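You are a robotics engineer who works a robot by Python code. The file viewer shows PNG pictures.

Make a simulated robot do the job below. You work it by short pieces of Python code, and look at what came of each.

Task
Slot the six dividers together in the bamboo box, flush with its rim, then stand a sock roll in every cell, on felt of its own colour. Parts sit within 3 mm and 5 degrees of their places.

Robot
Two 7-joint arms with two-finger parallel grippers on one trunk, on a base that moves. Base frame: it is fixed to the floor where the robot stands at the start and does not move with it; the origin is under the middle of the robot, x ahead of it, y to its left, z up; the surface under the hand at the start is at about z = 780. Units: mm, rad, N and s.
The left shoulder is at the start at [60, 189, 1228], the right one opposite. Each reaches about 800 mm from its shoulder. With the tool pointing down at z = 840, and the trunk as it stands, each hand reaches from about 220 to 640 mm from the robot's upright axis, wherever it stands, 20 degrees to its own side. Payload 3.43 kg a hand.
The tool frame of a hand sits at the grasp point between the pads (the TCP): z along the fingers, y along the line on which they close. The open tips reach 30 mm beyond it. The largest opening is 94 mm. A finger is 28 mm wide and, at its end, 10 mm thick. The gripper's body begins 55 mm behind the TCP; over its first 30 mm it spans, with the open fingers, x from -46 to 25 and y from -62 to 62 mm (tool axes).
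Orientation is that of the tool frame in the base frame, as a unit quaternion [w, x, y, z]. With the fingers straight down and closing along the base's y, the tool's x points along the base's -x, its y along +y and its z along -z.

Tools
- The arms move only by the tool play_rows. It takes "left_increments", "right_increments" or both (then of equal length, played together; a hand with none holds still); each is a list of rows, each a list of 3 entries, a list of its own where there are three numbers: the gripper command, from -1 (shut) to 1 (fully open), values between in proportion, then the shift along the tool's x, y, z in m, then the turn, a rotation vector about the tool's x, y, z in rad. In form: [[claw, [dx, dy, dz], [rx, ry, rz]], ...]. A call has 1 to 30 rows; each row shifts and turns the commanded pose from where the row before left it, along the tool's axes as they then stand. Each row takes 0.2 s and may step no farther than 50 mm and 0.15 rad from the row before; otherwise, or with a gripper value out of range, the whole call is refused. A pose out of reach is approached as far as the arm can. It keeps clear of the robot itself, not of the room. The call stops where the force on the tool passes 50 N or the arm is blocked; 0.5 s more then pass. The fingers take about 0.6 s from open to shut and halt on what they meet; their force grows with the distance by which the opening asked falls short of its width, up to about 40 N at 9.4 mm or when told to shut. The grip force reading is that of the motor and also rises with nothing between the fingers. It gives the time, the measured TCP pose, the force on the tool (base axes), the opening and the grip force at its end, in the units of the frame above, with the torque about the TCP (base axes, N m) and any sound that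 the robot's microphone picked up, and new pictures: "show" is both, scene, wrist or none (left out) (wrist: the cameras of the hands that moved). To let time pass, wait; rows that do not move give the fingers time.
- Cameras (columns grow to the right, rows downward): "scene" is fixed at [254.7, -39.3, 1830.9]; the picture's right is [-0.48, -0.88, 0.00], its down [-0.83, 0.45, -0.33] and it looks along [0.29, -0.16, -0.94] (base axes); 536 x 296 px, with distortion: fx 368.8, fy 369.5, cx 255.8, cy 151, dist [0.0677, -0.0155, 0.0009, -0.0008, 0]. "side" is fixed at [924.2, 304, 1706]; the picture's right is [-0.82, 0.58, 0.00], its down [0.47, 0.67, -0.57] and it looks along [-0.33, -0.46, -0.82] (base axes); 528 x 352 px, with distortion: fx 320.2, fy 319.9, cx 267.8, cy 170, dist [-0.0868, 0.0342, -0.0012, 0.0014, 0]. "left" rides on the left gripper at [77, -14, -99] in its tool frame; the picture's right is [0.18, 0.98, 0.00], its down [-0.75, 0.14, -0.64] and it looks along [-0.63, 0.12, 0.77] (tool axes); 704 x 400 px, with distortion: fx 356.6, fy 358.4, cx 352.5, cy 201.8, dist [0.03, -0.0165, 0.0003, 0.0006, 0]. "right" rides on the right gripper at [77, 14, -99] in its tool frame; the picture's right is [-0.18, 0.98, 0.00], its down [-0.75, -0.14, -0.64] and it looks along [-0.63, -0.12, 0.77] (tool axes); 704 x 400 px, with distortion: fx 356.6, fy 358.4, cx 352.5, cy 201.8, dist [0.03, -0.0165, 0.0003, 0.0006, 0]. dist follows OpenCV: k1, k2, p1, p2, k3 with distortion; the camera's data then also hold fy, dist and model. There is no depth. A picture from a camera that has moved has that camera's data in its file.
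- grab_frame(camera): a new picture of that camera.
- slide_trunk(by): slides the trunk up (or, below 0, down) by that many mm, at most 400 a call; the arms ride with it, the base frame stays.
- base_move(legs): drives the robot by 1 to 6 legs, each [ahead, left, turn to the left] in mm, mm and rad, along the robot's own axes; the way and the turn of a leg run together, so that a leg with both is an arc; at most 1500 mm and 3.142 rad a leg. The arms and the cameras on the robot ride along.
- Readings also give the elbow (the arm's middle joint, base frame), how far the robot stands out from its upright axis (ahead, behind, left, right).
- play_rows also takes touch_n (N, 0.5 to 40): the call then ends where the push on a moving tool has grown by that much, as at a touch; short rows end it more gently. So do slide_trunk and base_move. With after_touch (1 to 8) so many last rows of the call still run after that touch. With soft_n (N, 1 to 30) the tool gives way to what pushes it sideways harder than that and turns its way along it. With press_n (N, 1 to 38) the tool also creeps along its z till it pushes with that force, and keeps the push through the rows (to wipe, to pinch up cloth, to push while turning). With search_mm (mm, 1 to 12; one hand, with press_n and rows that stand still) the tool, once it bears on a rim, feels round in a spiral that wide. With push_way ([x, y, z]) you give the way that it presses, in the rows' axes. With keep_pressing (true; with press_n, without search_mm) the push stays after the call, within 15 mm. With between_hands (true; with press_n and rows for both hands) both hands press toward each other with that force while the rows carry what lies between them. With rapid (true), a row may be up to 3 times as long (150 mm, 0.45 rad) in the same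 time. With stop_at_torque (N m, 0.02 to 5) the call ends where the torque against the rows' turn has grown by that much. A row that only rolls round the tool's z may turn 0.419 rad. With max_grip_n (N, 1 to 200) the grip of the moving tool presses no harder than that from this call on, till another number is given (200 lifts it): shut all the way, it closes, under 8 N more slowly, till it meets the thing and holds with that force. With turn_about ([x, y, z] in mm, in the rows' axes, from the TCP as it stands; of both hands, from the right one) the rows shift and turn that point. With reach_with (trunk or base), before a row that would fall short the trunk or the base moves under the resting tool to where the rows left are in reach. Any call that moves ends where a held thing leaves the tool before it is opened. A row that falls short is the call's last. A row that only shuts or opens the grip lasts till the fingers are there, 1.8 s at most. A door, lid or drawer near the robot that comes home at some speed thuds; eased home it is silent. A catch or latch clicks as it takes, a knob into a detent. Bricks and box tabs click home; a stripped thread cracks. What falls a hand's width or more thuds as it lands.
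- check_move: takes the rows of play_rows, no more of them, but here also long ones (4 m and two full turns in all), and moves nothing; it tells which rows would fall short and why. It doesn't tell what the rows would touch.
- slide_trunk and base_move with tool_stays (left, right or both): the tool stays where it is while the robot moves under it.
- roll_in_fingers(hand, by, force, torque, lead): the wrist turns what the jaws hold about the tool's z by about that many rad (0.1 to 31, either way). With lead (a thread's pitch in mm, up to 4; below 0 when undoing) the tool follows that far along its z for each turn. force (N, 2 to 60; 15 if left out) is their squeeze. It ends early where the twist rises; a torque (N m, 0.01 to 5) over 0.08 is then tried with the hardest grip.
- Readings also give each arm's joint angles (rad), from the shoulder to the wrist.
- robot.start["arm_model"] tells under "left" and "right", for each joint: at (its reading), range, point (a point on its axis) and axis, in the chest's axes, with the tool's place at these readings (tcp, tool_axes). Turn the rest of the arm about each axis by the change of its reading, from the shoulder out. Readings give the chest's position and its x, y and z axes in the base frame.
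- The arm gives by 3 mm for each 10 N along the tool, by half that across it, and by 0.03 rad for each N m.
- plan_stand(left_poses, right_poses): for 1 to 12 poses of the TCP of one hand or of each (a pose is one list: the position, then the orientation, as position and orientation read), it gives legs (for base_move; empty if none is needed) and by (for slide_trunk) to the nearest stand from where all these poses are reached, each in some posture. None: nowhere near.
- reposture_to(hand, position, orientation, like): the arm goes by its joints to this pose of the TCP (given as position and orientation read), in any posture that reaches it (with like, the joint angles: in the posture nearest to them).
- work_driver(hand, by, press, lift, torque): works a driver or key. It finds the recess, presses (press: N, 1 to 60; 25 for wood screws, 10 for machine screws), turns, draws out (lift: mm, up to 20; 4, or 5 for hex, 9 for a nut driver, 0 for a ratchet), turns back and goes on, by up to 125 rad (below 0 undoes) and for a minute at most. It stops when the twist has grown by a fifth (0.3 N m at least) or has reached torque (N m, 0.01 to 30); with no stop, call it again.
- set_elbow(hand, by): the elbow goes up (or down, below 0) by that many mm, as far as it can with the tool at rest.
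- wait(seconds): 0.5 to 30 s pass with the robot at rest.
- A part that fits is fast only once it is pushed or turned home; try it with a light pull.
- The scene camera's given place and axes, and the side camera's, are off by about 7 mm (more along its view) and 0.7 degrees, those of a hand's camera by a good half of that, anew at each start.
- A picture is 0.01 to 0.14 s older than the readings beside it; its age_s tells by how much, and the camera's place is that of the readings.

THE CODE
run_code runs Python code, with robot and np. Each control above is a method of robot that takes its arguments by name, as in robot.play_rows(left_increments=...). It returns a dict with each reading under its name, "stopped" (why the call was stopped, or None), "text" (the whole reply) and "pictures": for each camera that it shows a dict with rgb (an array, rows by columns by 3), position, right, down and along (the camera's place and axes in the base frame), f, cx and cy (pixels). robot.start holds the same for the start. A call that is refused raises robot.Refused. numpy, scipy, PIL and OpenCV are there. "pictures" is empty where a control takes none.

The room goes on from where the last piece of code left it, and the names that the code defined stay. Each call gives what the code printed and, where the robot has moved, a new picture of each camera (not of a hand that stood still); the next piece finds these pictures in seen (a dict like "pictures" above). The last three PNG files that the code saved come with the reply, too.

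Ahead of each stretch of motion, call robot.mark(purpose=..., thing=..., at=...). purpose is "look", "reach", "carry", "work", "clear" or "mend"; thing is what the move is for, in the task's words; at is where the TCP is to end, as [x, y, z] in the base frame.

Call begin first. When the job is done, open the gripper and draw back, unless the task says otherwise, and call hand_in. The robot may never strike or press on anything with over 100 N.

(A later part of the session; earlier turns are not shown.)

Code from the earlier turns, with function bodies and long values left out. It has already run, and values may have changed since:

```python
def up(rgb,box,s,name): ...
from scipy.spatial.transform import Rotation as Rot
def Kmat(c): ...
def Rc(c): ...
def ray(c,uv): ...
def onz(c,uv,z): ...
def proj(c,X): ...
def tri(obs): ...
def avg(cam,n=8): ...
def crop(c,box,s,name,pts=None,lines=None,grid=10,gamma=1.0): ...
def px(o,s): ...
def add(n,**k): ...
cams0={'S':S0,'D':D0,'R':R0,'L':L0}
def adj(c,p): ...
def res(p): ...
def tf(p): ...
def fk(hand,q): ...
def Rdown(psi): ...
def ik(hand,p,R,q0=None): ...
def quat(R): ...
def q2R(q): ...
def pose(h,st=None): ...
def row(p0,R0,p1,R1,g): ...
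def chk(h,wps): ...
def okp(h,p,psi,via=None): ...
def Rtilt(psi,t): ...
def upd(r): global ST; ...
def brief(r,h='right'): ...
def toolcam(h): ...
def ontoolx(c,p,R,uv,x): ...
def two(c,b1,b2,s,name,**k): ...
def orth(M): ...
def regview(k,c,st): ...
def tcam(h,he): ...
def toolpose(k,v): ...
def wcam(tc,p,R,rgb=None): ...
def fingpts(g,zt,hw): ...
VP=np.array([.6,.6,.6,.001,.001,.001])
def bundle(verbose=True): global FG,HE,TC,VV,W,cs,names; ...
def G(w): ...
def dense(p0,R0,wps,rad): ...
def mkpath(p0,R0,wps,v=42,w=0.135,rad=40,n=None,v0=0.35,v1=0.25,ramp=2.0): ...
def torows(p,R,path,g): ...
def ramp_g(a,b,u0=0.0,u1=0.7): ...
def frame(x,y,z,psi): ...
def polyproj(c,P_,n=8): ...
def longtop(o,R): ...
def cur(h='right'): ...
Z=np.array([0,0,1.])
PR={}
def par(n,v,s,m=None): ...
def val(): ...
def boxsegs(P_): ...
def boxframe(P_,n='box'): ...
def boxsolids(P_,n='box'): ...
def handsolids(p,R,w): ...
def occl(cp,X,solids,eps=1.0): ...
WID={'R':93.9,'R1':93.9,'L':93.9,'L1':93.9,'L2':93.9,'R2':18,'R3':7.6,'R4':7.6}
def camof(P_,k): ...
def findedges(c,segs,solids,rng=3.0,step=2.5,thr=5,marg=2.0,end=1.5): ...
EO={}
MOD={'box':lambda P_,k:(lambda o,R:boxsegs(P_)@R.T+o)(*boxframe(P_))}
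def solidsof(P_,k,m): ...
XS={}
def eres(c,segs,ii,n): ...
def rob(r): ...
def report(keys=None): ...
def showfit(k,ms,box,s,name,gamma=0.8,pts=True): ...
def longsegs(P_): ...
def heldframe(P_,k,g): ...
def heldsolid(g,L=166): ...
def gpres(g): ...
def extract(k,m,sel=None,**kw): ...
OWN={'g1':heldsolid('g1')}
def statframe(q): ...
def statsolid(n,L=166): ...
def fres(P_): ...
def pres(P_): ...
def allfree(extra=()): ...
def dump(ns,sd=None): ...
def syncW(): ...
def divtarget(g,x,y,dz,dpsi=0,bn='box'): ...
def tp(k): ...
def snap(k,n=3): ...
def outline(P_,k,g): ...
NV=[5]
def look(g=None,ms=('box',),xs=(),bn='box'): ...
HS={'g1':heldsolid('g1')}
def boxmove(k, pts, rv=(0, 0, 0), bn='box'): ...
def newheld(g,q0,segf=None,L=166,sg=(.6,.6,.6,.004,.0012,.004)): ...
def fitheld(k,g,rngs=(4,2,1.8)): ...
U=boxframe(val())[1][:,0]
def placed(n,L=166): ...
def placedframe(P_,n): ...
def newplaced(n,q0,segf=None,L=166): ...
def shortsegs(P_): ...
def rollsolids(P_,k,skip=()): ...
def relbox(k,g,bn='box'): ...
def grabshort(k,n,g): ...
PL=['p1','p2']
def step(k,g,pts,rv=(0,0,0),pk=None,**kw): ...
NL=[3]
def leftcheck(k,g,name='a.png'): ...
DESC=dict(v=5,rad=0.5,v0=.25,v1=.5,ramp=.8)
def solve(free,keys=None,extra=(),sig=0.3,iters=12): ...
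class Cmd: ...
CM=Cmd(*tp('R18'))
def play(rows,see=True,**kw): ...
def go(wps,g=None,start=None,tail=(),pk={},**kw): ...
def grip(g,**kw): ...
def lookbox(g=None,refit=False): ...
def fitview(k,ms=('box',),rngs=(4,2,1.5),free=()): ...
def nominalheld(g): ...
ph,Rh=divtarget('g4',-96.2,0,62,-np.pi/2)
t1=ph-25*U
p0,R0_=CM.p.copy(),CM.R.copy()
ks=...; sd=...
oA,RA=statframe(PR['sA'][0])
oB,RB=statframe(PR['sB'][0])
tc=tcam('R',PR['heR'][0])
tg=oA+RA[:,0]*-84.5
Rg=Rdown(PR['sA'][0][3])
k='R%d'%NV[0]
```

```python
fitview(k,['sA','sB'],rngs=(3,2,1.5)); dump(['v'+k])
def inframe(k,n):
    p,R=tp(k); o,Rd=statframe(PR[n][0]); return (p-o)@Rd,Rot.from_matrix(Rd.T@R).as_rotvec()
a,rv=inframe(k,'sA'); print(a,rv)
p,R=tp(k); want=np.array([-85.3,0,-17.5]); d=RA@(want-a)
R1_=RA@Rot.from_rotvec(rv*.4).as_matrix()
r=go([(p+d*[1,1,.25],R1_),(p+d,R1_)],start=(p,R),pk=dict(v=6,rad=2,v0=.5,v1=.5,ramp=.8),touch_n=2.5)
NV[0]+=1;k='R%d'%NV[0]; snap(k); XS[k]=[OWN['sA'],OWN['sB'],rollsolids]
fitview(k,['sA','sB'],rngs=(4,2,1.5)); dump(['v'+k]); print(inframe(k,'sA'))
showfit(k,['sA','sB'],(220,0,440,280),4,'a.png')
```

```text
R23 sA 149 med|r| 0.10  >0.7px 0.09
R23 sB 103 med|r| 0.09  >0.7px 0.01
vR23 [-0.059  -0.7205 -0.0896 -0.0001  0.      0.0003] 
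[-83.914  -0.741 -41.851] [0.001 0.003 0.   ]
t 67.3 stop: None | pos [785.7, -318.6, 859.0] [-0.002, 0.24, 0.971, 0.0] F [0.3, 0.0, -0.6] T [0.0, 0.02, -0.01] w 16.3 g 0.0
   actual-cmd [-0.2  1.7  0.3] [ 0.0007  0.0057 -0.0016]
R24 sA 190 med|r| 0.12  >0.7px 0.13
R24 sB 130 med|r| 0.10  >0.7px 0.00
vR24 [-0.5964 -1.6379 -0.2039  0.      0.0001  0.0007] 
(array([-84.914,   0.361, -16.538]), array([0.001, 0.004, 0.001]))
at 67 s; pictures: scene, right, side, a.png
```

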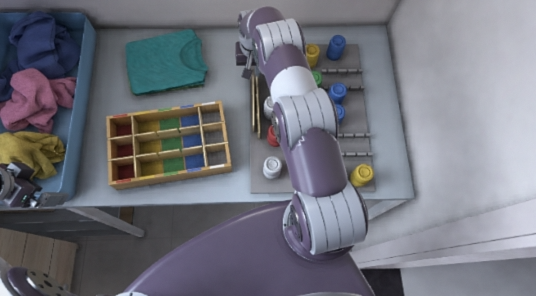

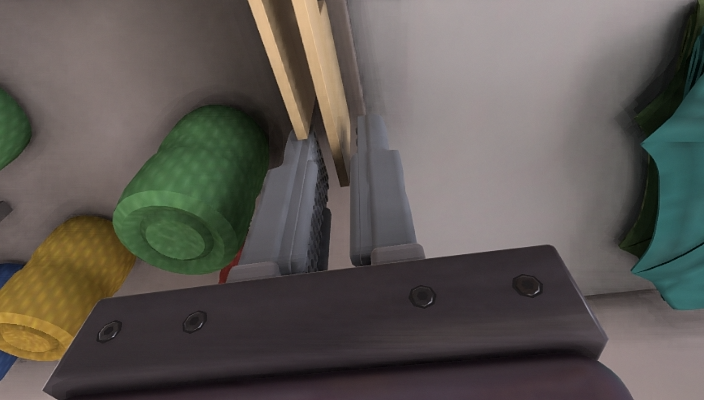

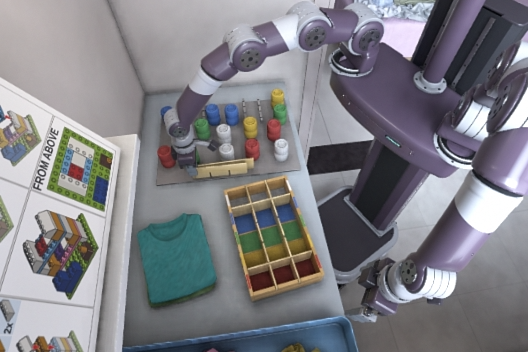

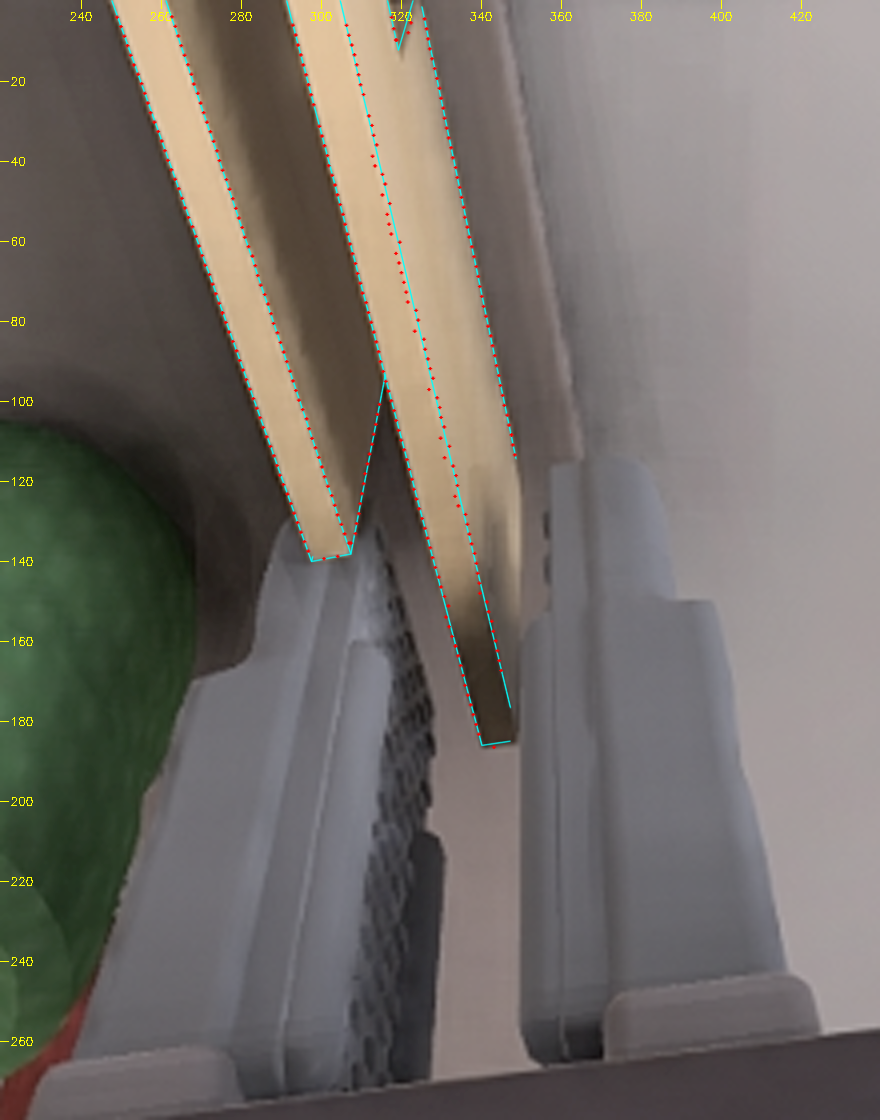

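```python
k24=k; p,R=tp(k); off=R.T@(oA-p); rv=Rot.from_matrix(R.T@RA).as_rotvec(); print(off,rv)
r=grip(-1)
NV[0]+=1;k='R%d'%NV[0]; snap(k)
newheld('g5',[off[0],off[1],off[2],rv[0],rv[1],rv[2]],shortsegs,92.5,sg=(.4,2,.4,.02,.002,.02)); XS[k]=[HS['g5'],OWN['sB']]; fitheld(k,'g5')
fitview(k,['sB'],rngs=(3,2,1.5)); dump(['v'+k]); print(inframe(k,'sA'))
showfit(k,['g5','sB'],(220,0,440,280),4,'a.png')
```

```text
[84.847 -0.433 16.873] [-0.001 -0.004 -0.001]
t 68.5 stop: None | pos [784.8, -319.2, 859.4] [0.003, 0.241, 0.971, -0.002] F [0.1, -0.1, 0.1] T [-0.02, 0.0, 0.02] w 2.7 g 39.7
R25 g5 157 med|r| 0.10  >0.7px 0.08
g5 [84.3025  0.0738 16.6752  0.0035 -0.0046  0.0016] 
R25 sB 129 med|r| 0.11  >0.7px 0.00
vR25 [ 0.5343 -1.145   0.5903  0.      0.      0.0003] 
(array([-84.906,   0.337, -17.917]), array([ 0.001, -0.006,  0.001]))
at 69 s; pictures: scene, right, side, a.png
```

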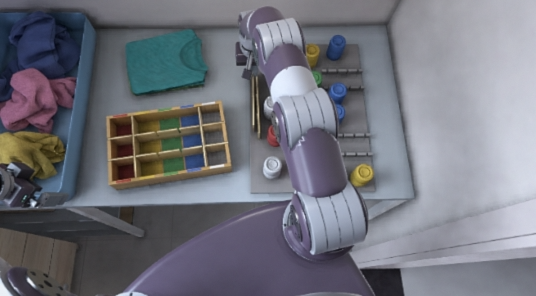

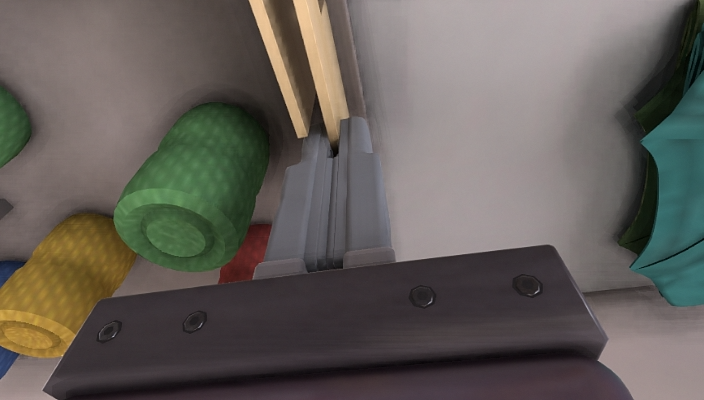

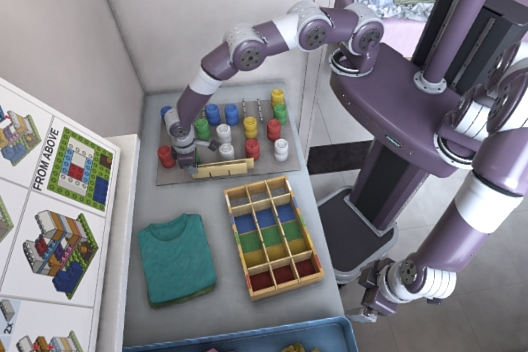

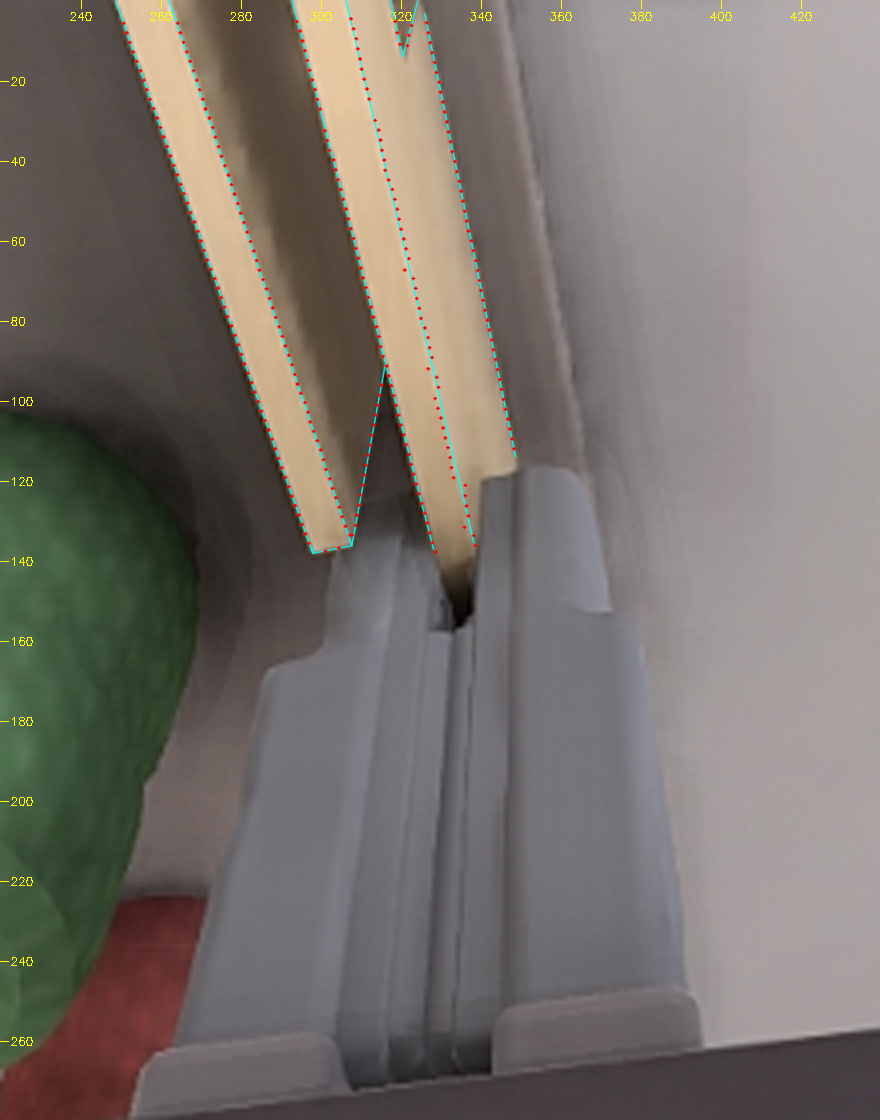

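```python
p0,R0_=CM.p.copy(),CM.R.copy()
ph,Rh=divtarget('g5',32,0,62,-np.pi/2)
robot.mark(purpose='carry',thing='third short divider',at=(ph-47*Z).round().tolist())
r=go([(p0+[0,0,72],R0_)],pk=dict(v=22,v0=.15,v1=.5))
NV[0]+=1;k='R%d'%NV[0]; snap(k); XS[k]=[HS['g5']]
PR['g5'][2][:]=[1,2,1,.02,.03,.02]; fitheld(k,'g5')
D1=avg('side',6); c=camof(val(),'D'); c['rgb']=D1['rgb']
o,R=heldframe(val(),k,'g5')
crop(c,(160,120,280,200),9,'a.png',lines=[polyproj(c,s@R.T+o,2) for s in shortsegs(val())])
showfit(k,['g5'],(220,0,440,280),3,'b.png')
print(chk('right',[(ph,Rh),(ph-50*Z,Rh)])['text'])
```

```text
t 70.1 stop: None | pos [784.8, -320.7, 931.9] [0.0, 0.24, 0.971, -0.001] F [-0.7, 0.2, -0.6] T [0.01, -0.02, -0.01] w 2.7 g 40.1
   actual-cmd [-1.3  0.3  0.5] [-0.0008  0.0018  0.0007]
R26 g5 158 med|r| 0.11  >0.7px 0.09
g5 [84.5939  0.1091 16.2034  0.0036 -0.0123 -0.001 ] 
every row is in reach
at 70 s; pictures: scene, right, side, a.png, b.png
```

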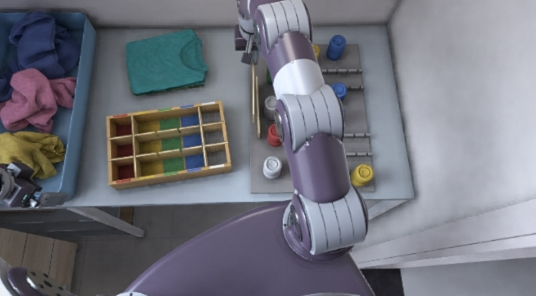

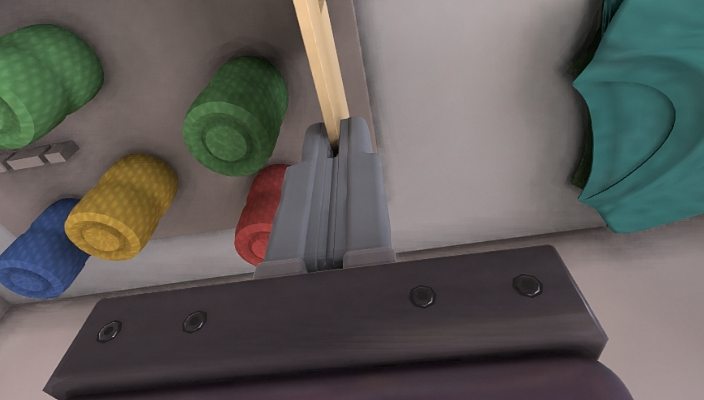

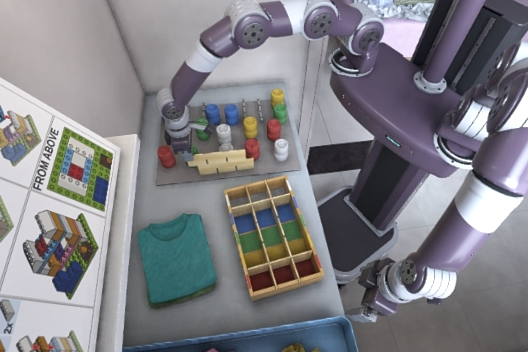

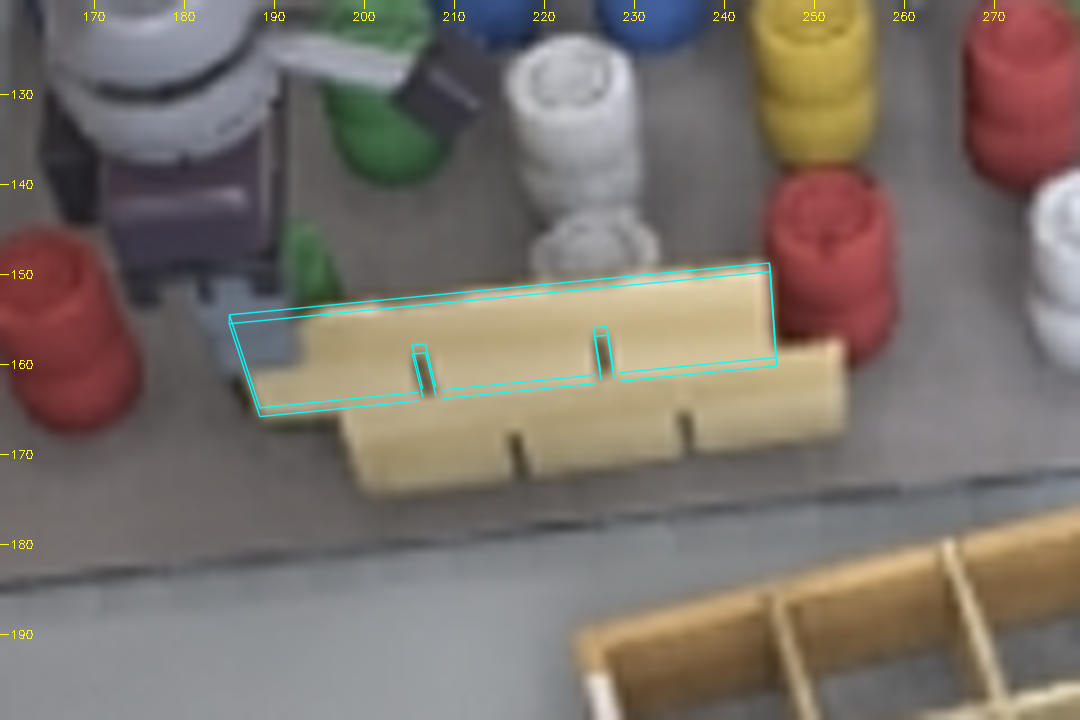

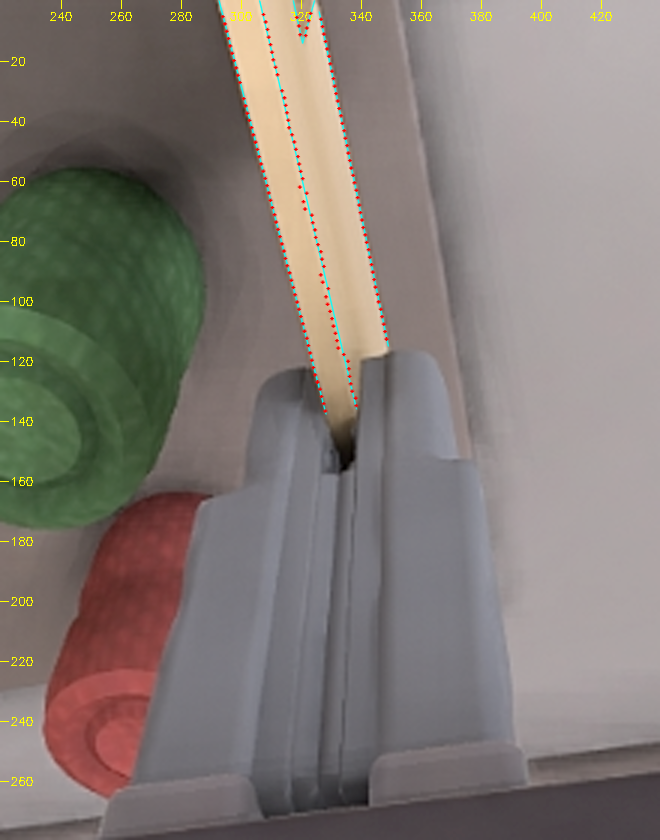

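```python
PR['g5'][0][:]=PR['g5'][1][:]=[84.6,0.1,16.7,.003,-.006,.001]; PR['g5'][2][:]=[.5,1,.6,.004,.006,.003]
ph,Rh=divtarget('g5',31.8,0,62.5,-np.pi/2); p0,R0_=CM.p.copy(),CM.R.copy()
t1=p0+(ph-p0)*[.3,.3,0]+[0,0,6]; t2=p0+(ph-p0)*[.85,.85,0]+[0,0,4]
r=go([(t1,Rot.from_matrix([R0_,Rh]).mean([3,1]).as_matrix()),(t2,Rh),(ph,Rh)],pk=dict(rad=40,v=38,v1=.15))
k=lookbox('g5',True)
def leftjoint(k,g,name='b.png',box=(130,90,410,290)):
    NL[0]+=1; kl='L%d'%NL[0]; snap(kl,4)
    hand=lambda P_,kk:handsolids(*toolpose(k,P_['v'+k]),WID[k])
    XS[kl]=[hand,lambda P_,kk:HS[g](P_,k)]+[OWN[n] for n in PL]
    PR['v'+kl][2]=VP*2
    fitview(kl,['box']+PL,rngs=(3,1.5))
    m=g+'L'; MOD[m]=lambda P_,kk:MOD[g](P_,k); OWN[m]=lambda P_,kk:HS[g](P_,k)
    for rng in(2.5,1.5):
        if extract(kl,m,rng=rng,thr=3): sd=solve([g],[(kl,m),(k,g)])
    report([(kl,m)]); dump([g],sd)
    with np.printoptions(precision=4): print('=>',*relbox(k,g))
    showfit(kl,[m],box,4,name); EO.pop((kl,m))
showfit(k,['box','g5']+PL,(0,0,704,280),2,'a.png')
leftjoint(k,'g5')
```

```text
t 72.8 stop: None | pos [789.1, 4.1, 919.2] [-0.003, 0.164, 0.986, 0.0] F [0.5, 0.0, 0.0] T [-0.01, -0.02, -0.02] w 2.7 g 40.1
   actual-cmd [-0.3  1.3 -1.6] [-0.0039  0.0019  0.002 ]
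R27 box 536 med|r| 0.20  >0.7px 0.05
R27 p1 217 med|r| 0.11  >0.7px 0.03
R27 p3 108 med|r| 0.58  >0.7px 0.29
R27 p4 204 med|r| 0.14  >0.7px 0.10
vR27 [ 0.9483  0.2092  0.2672 -0.0006  0.0004  0.0003] 
R27 g5 158 med|r| 0.08  >0.7px 0.04
g5 [84.3502  0.0938 16.3658  0.002  -0.0077  0.0004] 
=> [33.2062 -0.3949 61.5956] [-0.001   0.004   0.0028]
p1 [ -0.6438 -31.6594   0.2689   0.       0.0019] 
p2 [ 0.6747 32.0329  0.0965 -0.0012  0.0002] 
p3 [96.6726  0.4347  0.3535 -1.5883 -0.016 ] 
p4 [-97.0005   0.5046   0.047   -1.5721   0.0074] 
=> [33.0484 -0.2883 61.7249] [-0.0006  0.0032  0.0029]
L5 box 143 med|r| 0.13  >0.7px 0.01
L5 p1 95 med|r| 0.10  >0.7px 0.04
L5 p2 79 med|r| 0.10  >0.7px 0.09
L5 p3 125 med|r| 0.84  >0.7px 0.56
L5 g5L 59 med|r| 0.12  >0.7px 0.00
g5 [83.8558  0.0415 16.6167  0.0012  0.0006  0.0016] [0.1785 0.0676 0.1356 0.0012 0.003  0.0015]
=> [32.9974 -0.781  61.4705] [0.0077 0.0024 0.0017]
at 73 s; pictures: scene, right, side, a.png, b.png
```

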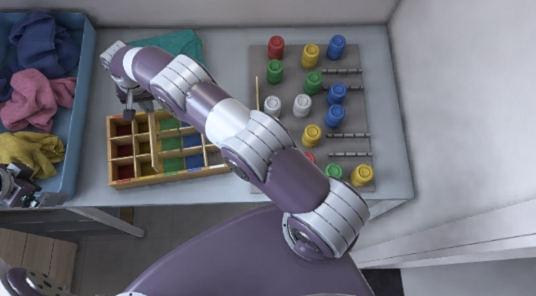

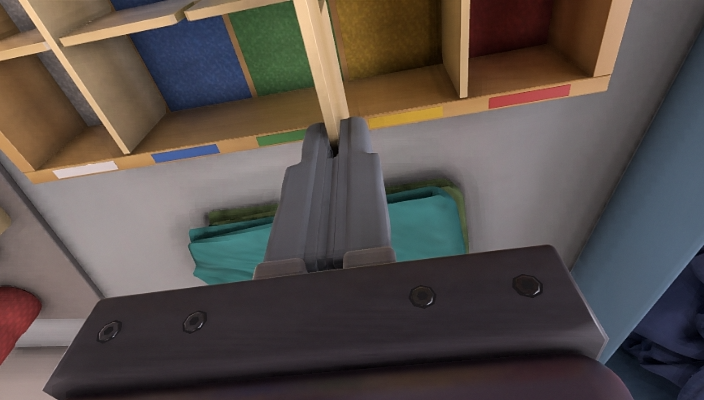

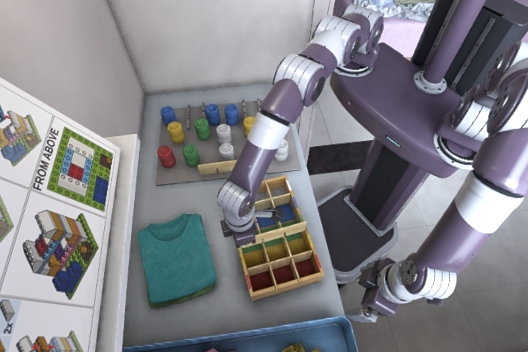

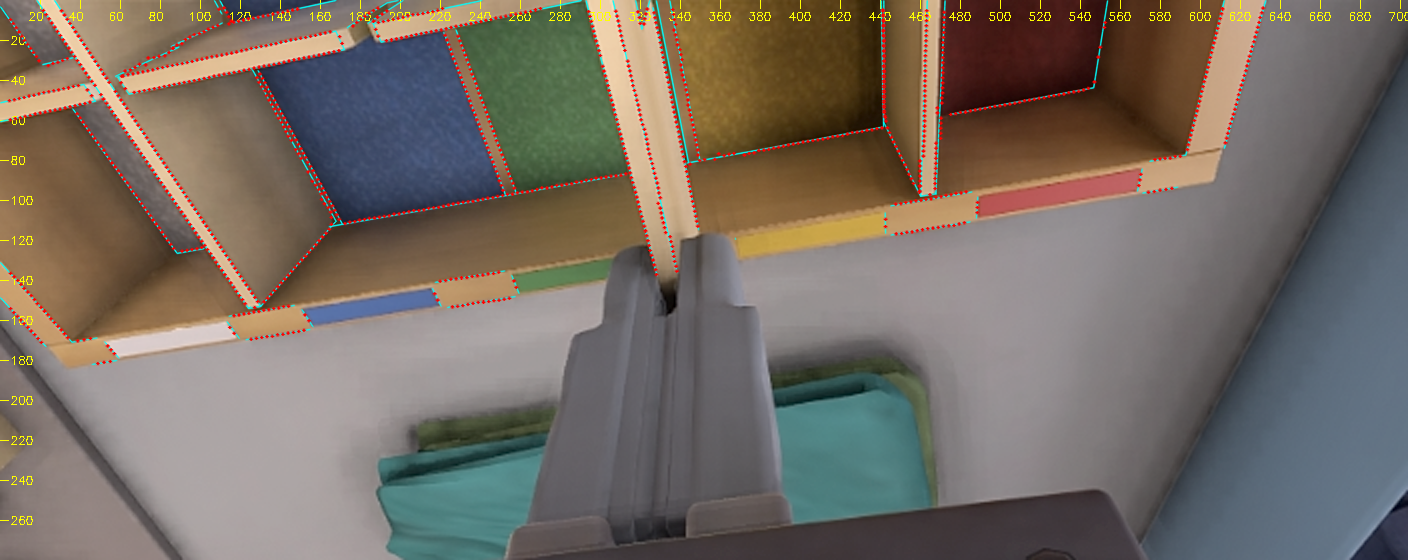

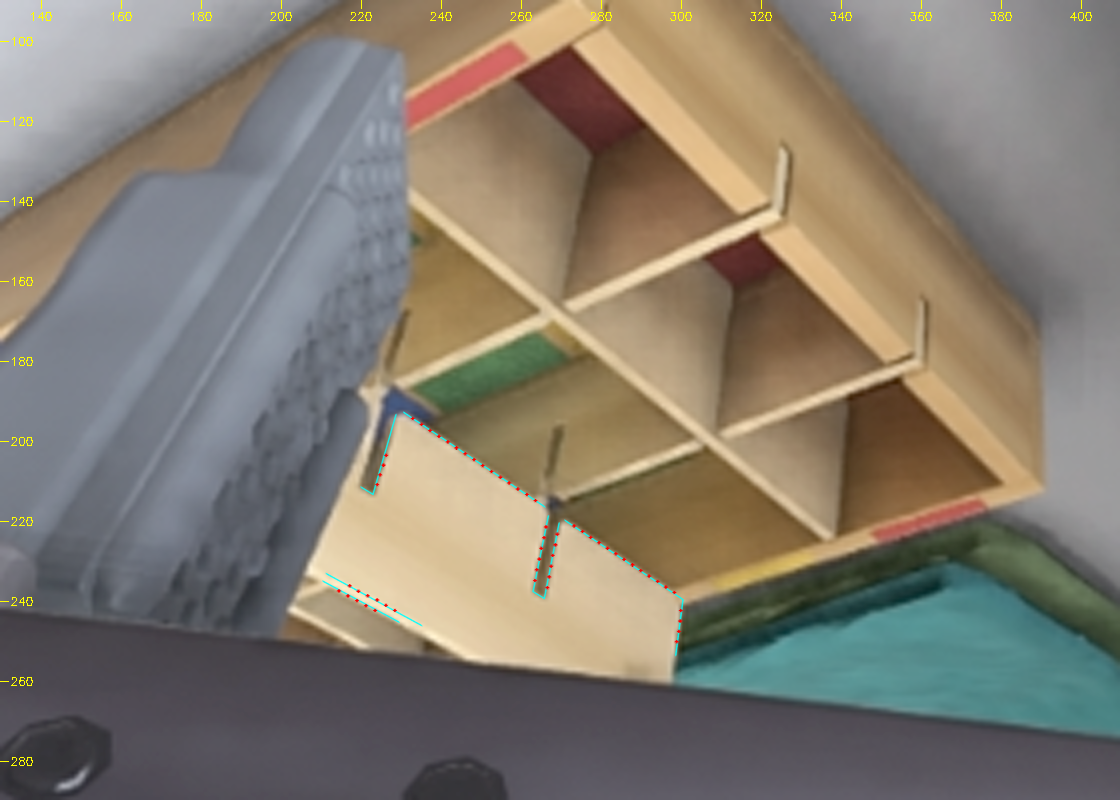

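```python
k=step(k,'g5',[(-1.0,0.4,-2.5),(-1.0,0.4,-45.5)],rv=(-0.003,0,-0.002),pk=dict(DESC,v=4.5,v0=.4),touch_n=3)
leftjoint(k,'g5')
```

```text
t 74.3 stop: stopped in row 5 (right hand): the force on the tool changed by as much as was asked; the commanded pose now lies on the row's line, as far along as the tool got | pos [789.7, 2.4, 909.2] [0.0, 0.165, 0.986, 0.0] F [0.0, -0.8, -0.6] T [-0.02, 0.03, 0.01] w 2.7 g 39.7
   actual-cmd [-0.3  0.9 34.2] [-0.0028 -0.0016  0.0008]
R28 box 590 med|r| 0.20  >0.7px 0.03
R28 p1 256 med|r| 0.08  >0.7px 0.02
R28 p3 118 med|r| 0.49  >0.7px 0.36
R28 p4 219 med|r| 0.29  >0.7px 0.00
vR28 [-0.5167 -0.1148  0.1673  0.001   0.0018 -0.0001] 
R28 g5 157 med|r| 0.11  >0.7px 0.05
g5 [84.4175 -0.0202 16.3599  0.0021 -0.0068 -0.0005] 
=> [31.6011  1.2835 50.928 ] [-0.0042  0.0018  0.0005]
asked [ -1.    0.4 -45.5] (-0.003, 0, -0.002) got [ -1.3963   2.0645 -10.5425] [-0.0119 -0.0006 -0.0012] joints [-0.001  0.012  0.01   0.002 -0.003 -0.028  0.007]
L6 box 140 med|r| 0.14  >0.7px 0.02
L6 p1 96 med|r| 0.13  >0.7px 0.03
L6 p2 77 med|r| 0.09  >0.7px 0.06
L6 p3 125 med|r| 0.65  >0.7px 0.48
L6 g5L 74 med|r| 0.17  >0.7px 0.00
g5 [84.0213 -0.0764 16.5438  0.0015  0.001   0.0001] [0.1877 0.0677 0.1358 0.0012 0.0033 0.0016]
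=> [31.5449  0.8878 50.743 ] [ 0.0036  0.0012 -0.0001]
at 74 s; pictures: scene, right, side, b.png
```

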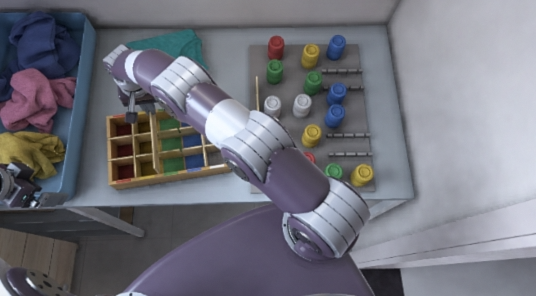

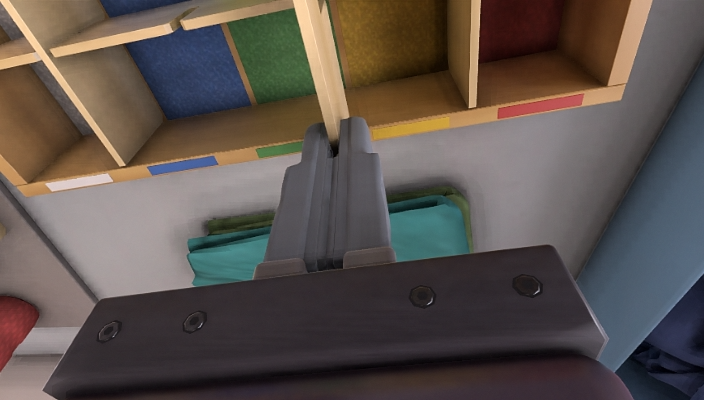

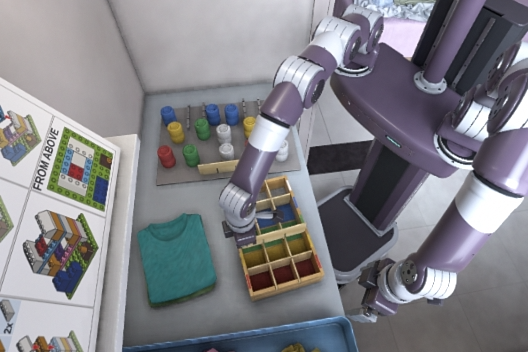

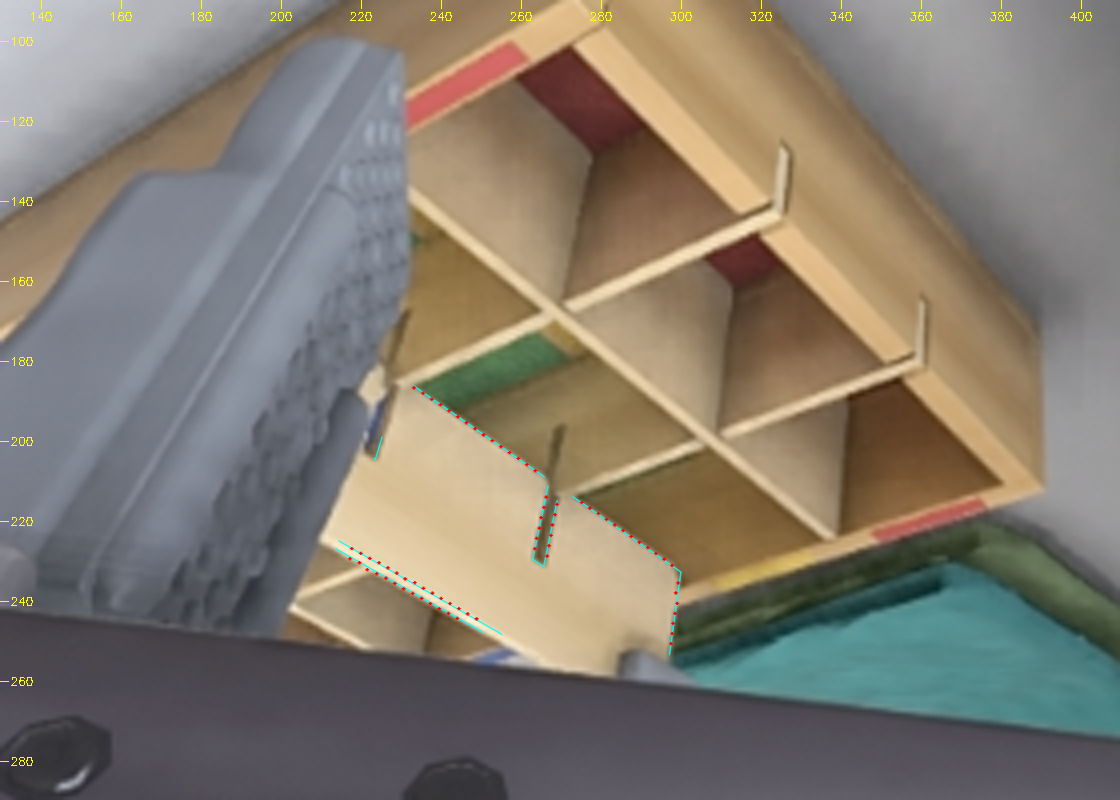

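```python
k=step(k,'g5',[(0,-0.6,-2),(0,-0.6,-34.3)],pk=dict(DESC,v=4,v0=.4),touch_n=4)
leftjoint(k,'g5')
```

```text
t 75.6 stop: stopped in row 4 (right hand): the force on the tool changed by as much as was asked; the commanded pose now lies on the row's line, as far along as the tool got | pos [790.7, 2.4, 904.1] [-0.002, 0.164, 0.986, -0.001] F [-0.1, 0.2, -1.8] T [0.01, 0.02, -0.01] w 2.7 g 40.0
   actual-cmd [-0.   0.9 29.4] [-0.0036  0.0025  0.0025]
R29 box 575 med|r| 0.21  >0.7px 0.05
R29 p1 259 med|r| 0.09  >0.7px 0.03
R29 p3 127 med|r| 0.39  >0.7px 0.27
R29 p4 217 med|r| 0.29  >0.7px 0.02
vR29 [-0.565  -0.8442  0.0041  0.0017  0.0019 -0.0009] 
R29 g5 157 med|r| 0.11  >0.7px 0.08
g5 [84.6995 -0.3181 16.3111 -0.0004 -0.0042 -0.0021] 
=> [31.2354  0.6458 46.2152] [0.0022 0.001  0.0031]
asked [  0.   -0.6 -34.3] (0, 0, 0) got [-0.3095 -0.2419 -4.5278] [-0.0014 -0.0002  0.0032] joints [ 0.003  0.023 -0.007 -0.023  0.002  0.009 -0.005]
L7 box 138 med|r| 0.15  >0.7px 0.02
L7 p1 103 med|r| 0.12  >0.7px 0.05
L7 p2 77 med|r| 0.11  >0.7px 0.05
L7 p3 125 med|r| 0.63  >0.7px 0.46
L7 p4 2 med|r| 0.93  >0.7px 0.50
L7 g5L 76 med|r| 0.28  >0.7px 0.13
g5 [84.4378 -0.064  14.2868  0.0016  0.0114 -0.0017] [0.2214 0.0698 0.1607 0.0012 0.0043 0.0016]
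=> [31.4925  0.3715 48.2375] [0.0178 0.0029 0.0028]
at 76 s; pictures: scene, right, side, b.png
```

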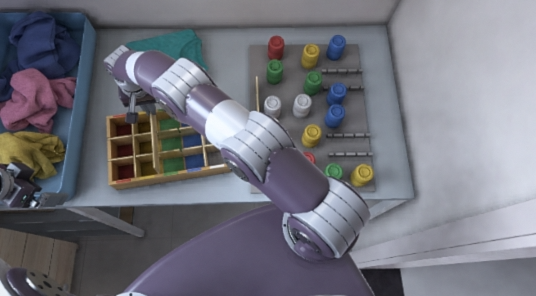

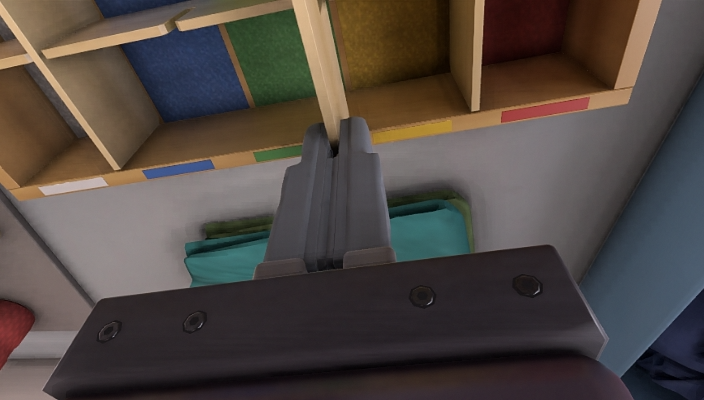

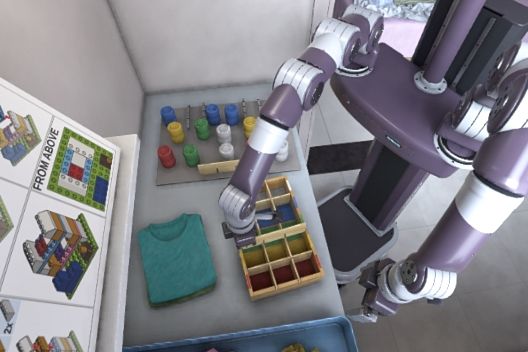

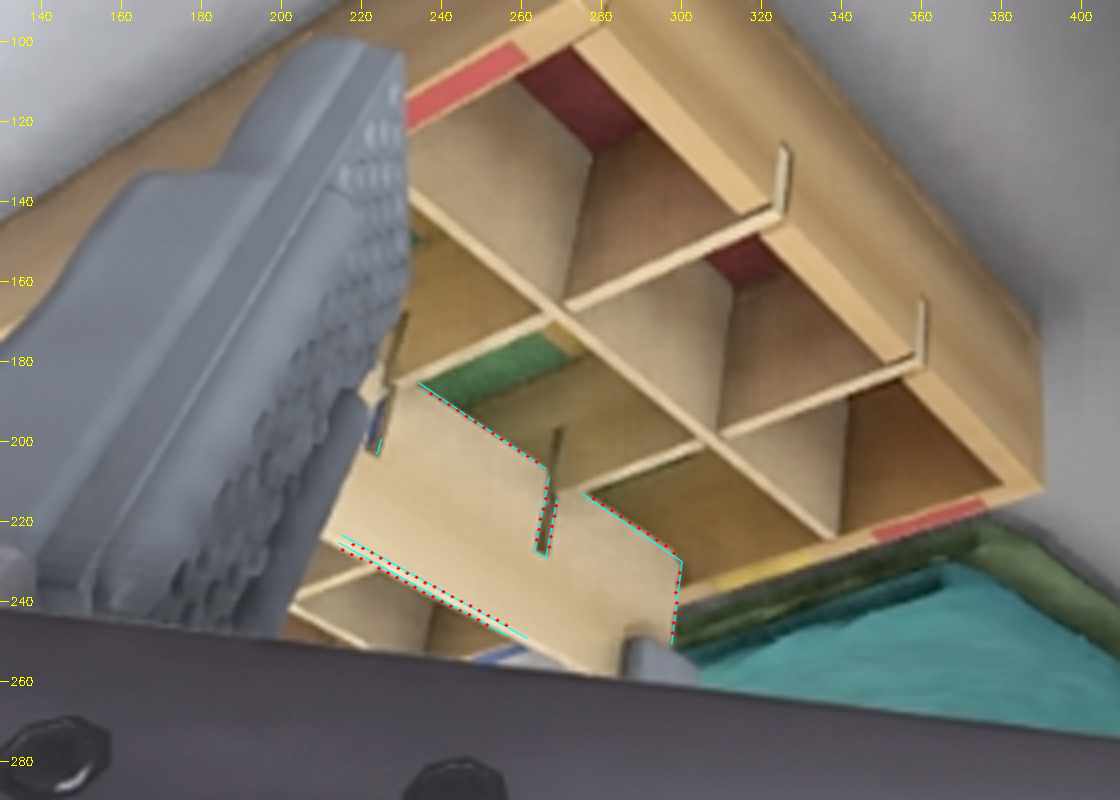

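```python
PR['g5'][2][:]=[1.5,1,6,.004,.06,.004]
leftjoint(k,'g5','a.png'); leftjoint(k,'g5','a.png')
kl='L%d'%NL[0]
crop(cams0[kl],(195,160,310,265),9,'b.png',gamma=.8)
D1=avg('side',8); c=camof(val(),'D'); c['rgb']=D1['rgb']; o,R=heldframe(val(),k,'g5')
crop(c,(235,205,320,270),12,'c.png',lines=[polyproj(c,s@R.T+o,2) for s in shortsegs(val())[[0,1,2,14,15,16,6,10]]])
```

```text
L8 box 138 med|r| 0.14  >0.7px 0.02
L8 p1 101 med|r| 0.13  >0.7px 0.04
L8 p2 77 med|r| 0.11  >0.7px 0.05
L8 p3 125 med|r| 0.63  >0.7px 0.46
L8 p4 1 med|r| 0.13  >0.7px 0.00
L8 g5L 76 med|r| 0.14  >0.7px 0.00
g5 [83.4285 -0.0181 13.9874  0.0006  0.0361  0.0022] [0.2221 0.0693 0.1358 0.0012 0.004  0.0017]
=> [31.5399 -0.6396 48.5304] [ 0.0425  0.002  -0.0011]
L9 box 139 med|r| 0.14  >0.7px 0.02
L9 p1 100 med|r| 0.13  >0.7px 0.03
L9 p2 78 med|r| 0.11  >0.7px 0.08
L9 p3 125 med|r| 0.64  >0.7px 0.45
L9 p4 1 med|r| 0.14  >0.7px 0.00
L9 g5L 75 med|r| 0.13  >0.7px 0.00
g5 [83.4287 -0.0176 13.9851  0.0006  0.0361  0.0022] [0.223  0.0693 0.1357 0.0012 0.004  0.0017]
=> [31.5405 -0.6394 48.5327] [ 0.0425  0.002  -0.0011]
at 76 s; pictures: a.png, b.png, c.png
```

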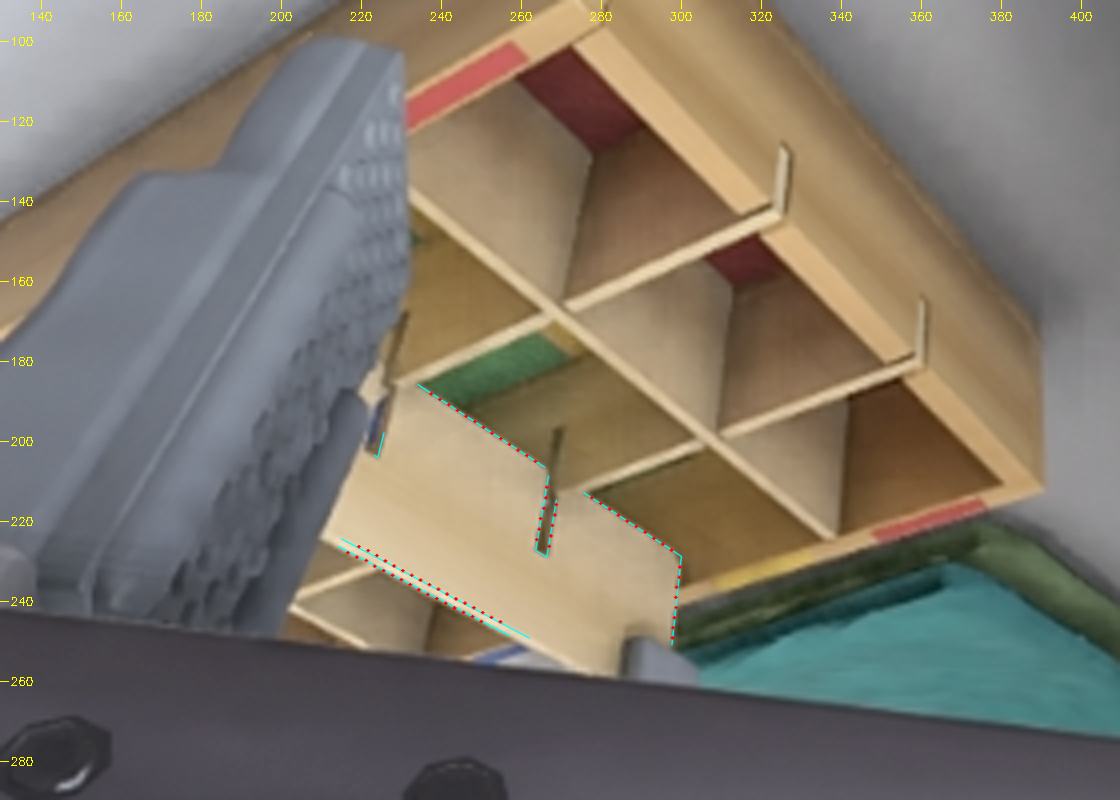

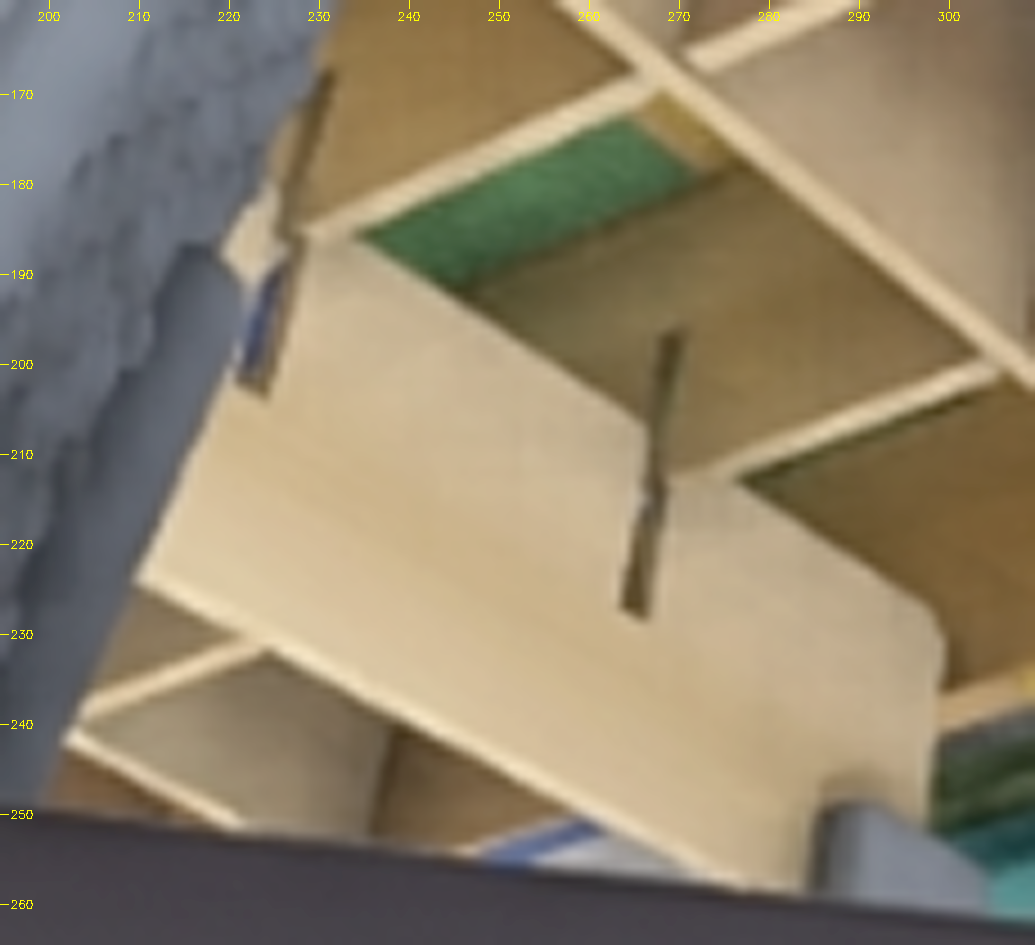

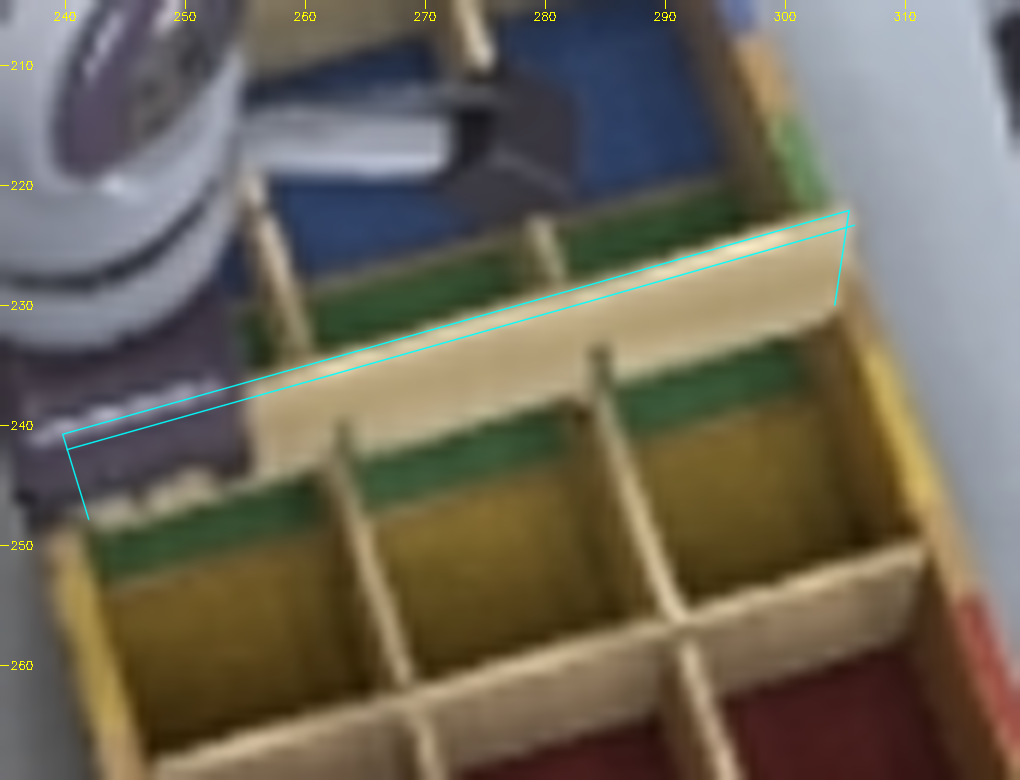

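```python
PR['g5'][1][:]=PR['g5'][0]; PR['g5'][2][:]=[.4,.5,.3,.003,.003,.003]
PR['p3'][0][:]=PR['p3'][1][:]=[96.2,.35,.2,-1.580,0]
robot.mark(purpose='mend',thing='third short divider',at=divtarget('g5',32,0,52,-np.pi/2)[0].round().tolist())
w=divtarget('g5',31.9,0.0,52.3,-np.pi/2-0.008)
r=go([w],start=tp(k),pk=dict(n=3),touch_n=6)
k=lookbox('g5'); PR['g5'][2][:]=[1.5,1,4,.004,.04,.004]; leftjoint(k,'g5','a.png')
```

```text
t 76.6 stop: None | pos [789.1, 4.0, 911.3] [0.02, 0.168, 0.986, -0.004] F [0.7, 0.2, -1.4] T [0.01, -0.04, 0.02] w 2.7 g 39.9
   actual-cmd [0.2 1.  0.1] [-0.0037  0.0012 -0.0009]
R30 box 528 med|r| 0.22  >0.7px 0.04
R30 p1 223 med|r| 0.10  >0.7px 0.02
R30 p3 113 med|r| 0.82  >0.7px 0.58
R30 p4 215 med|r| 0.68  >0.7px 0.46
vR30 [-0.095  -1.0017  0.144   0.0013  0.0027 -0.0002] 
R30 g5 157 med|r| 0.11  >0.7px 0.06
g5 [83.4178 -0.0042 13.9055  0.0006  0.0359  0.0018] 
=> [32.6207 -0.1712 52.5342] [-0.0007  0.0007 -0.0101]
L10 box 142 med|r| 0.14  >0.7px 0.01
L10 p1 103 med|r| 0.14  >0.7px 0.02
L10 p2 79 med|r| 0.10  >0.7px 0.10
L10 p3 124 med|r| 0.36  >0.7px 0.22
L10 g5L 73 med|r| 0.08  >0.7px 0.00
g5 [83.2423 -0.0386 14.1723  0.0003  0.0364  0.0022] [0.2161 0.0703 0.1345 0.0012 0.0039 0.0017]
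=> [32.5847 -0.3561 52.274 ] [-0.0002  0.0004 -0.0105]
at 77 s; pictures: scene, right, side, a.png
```

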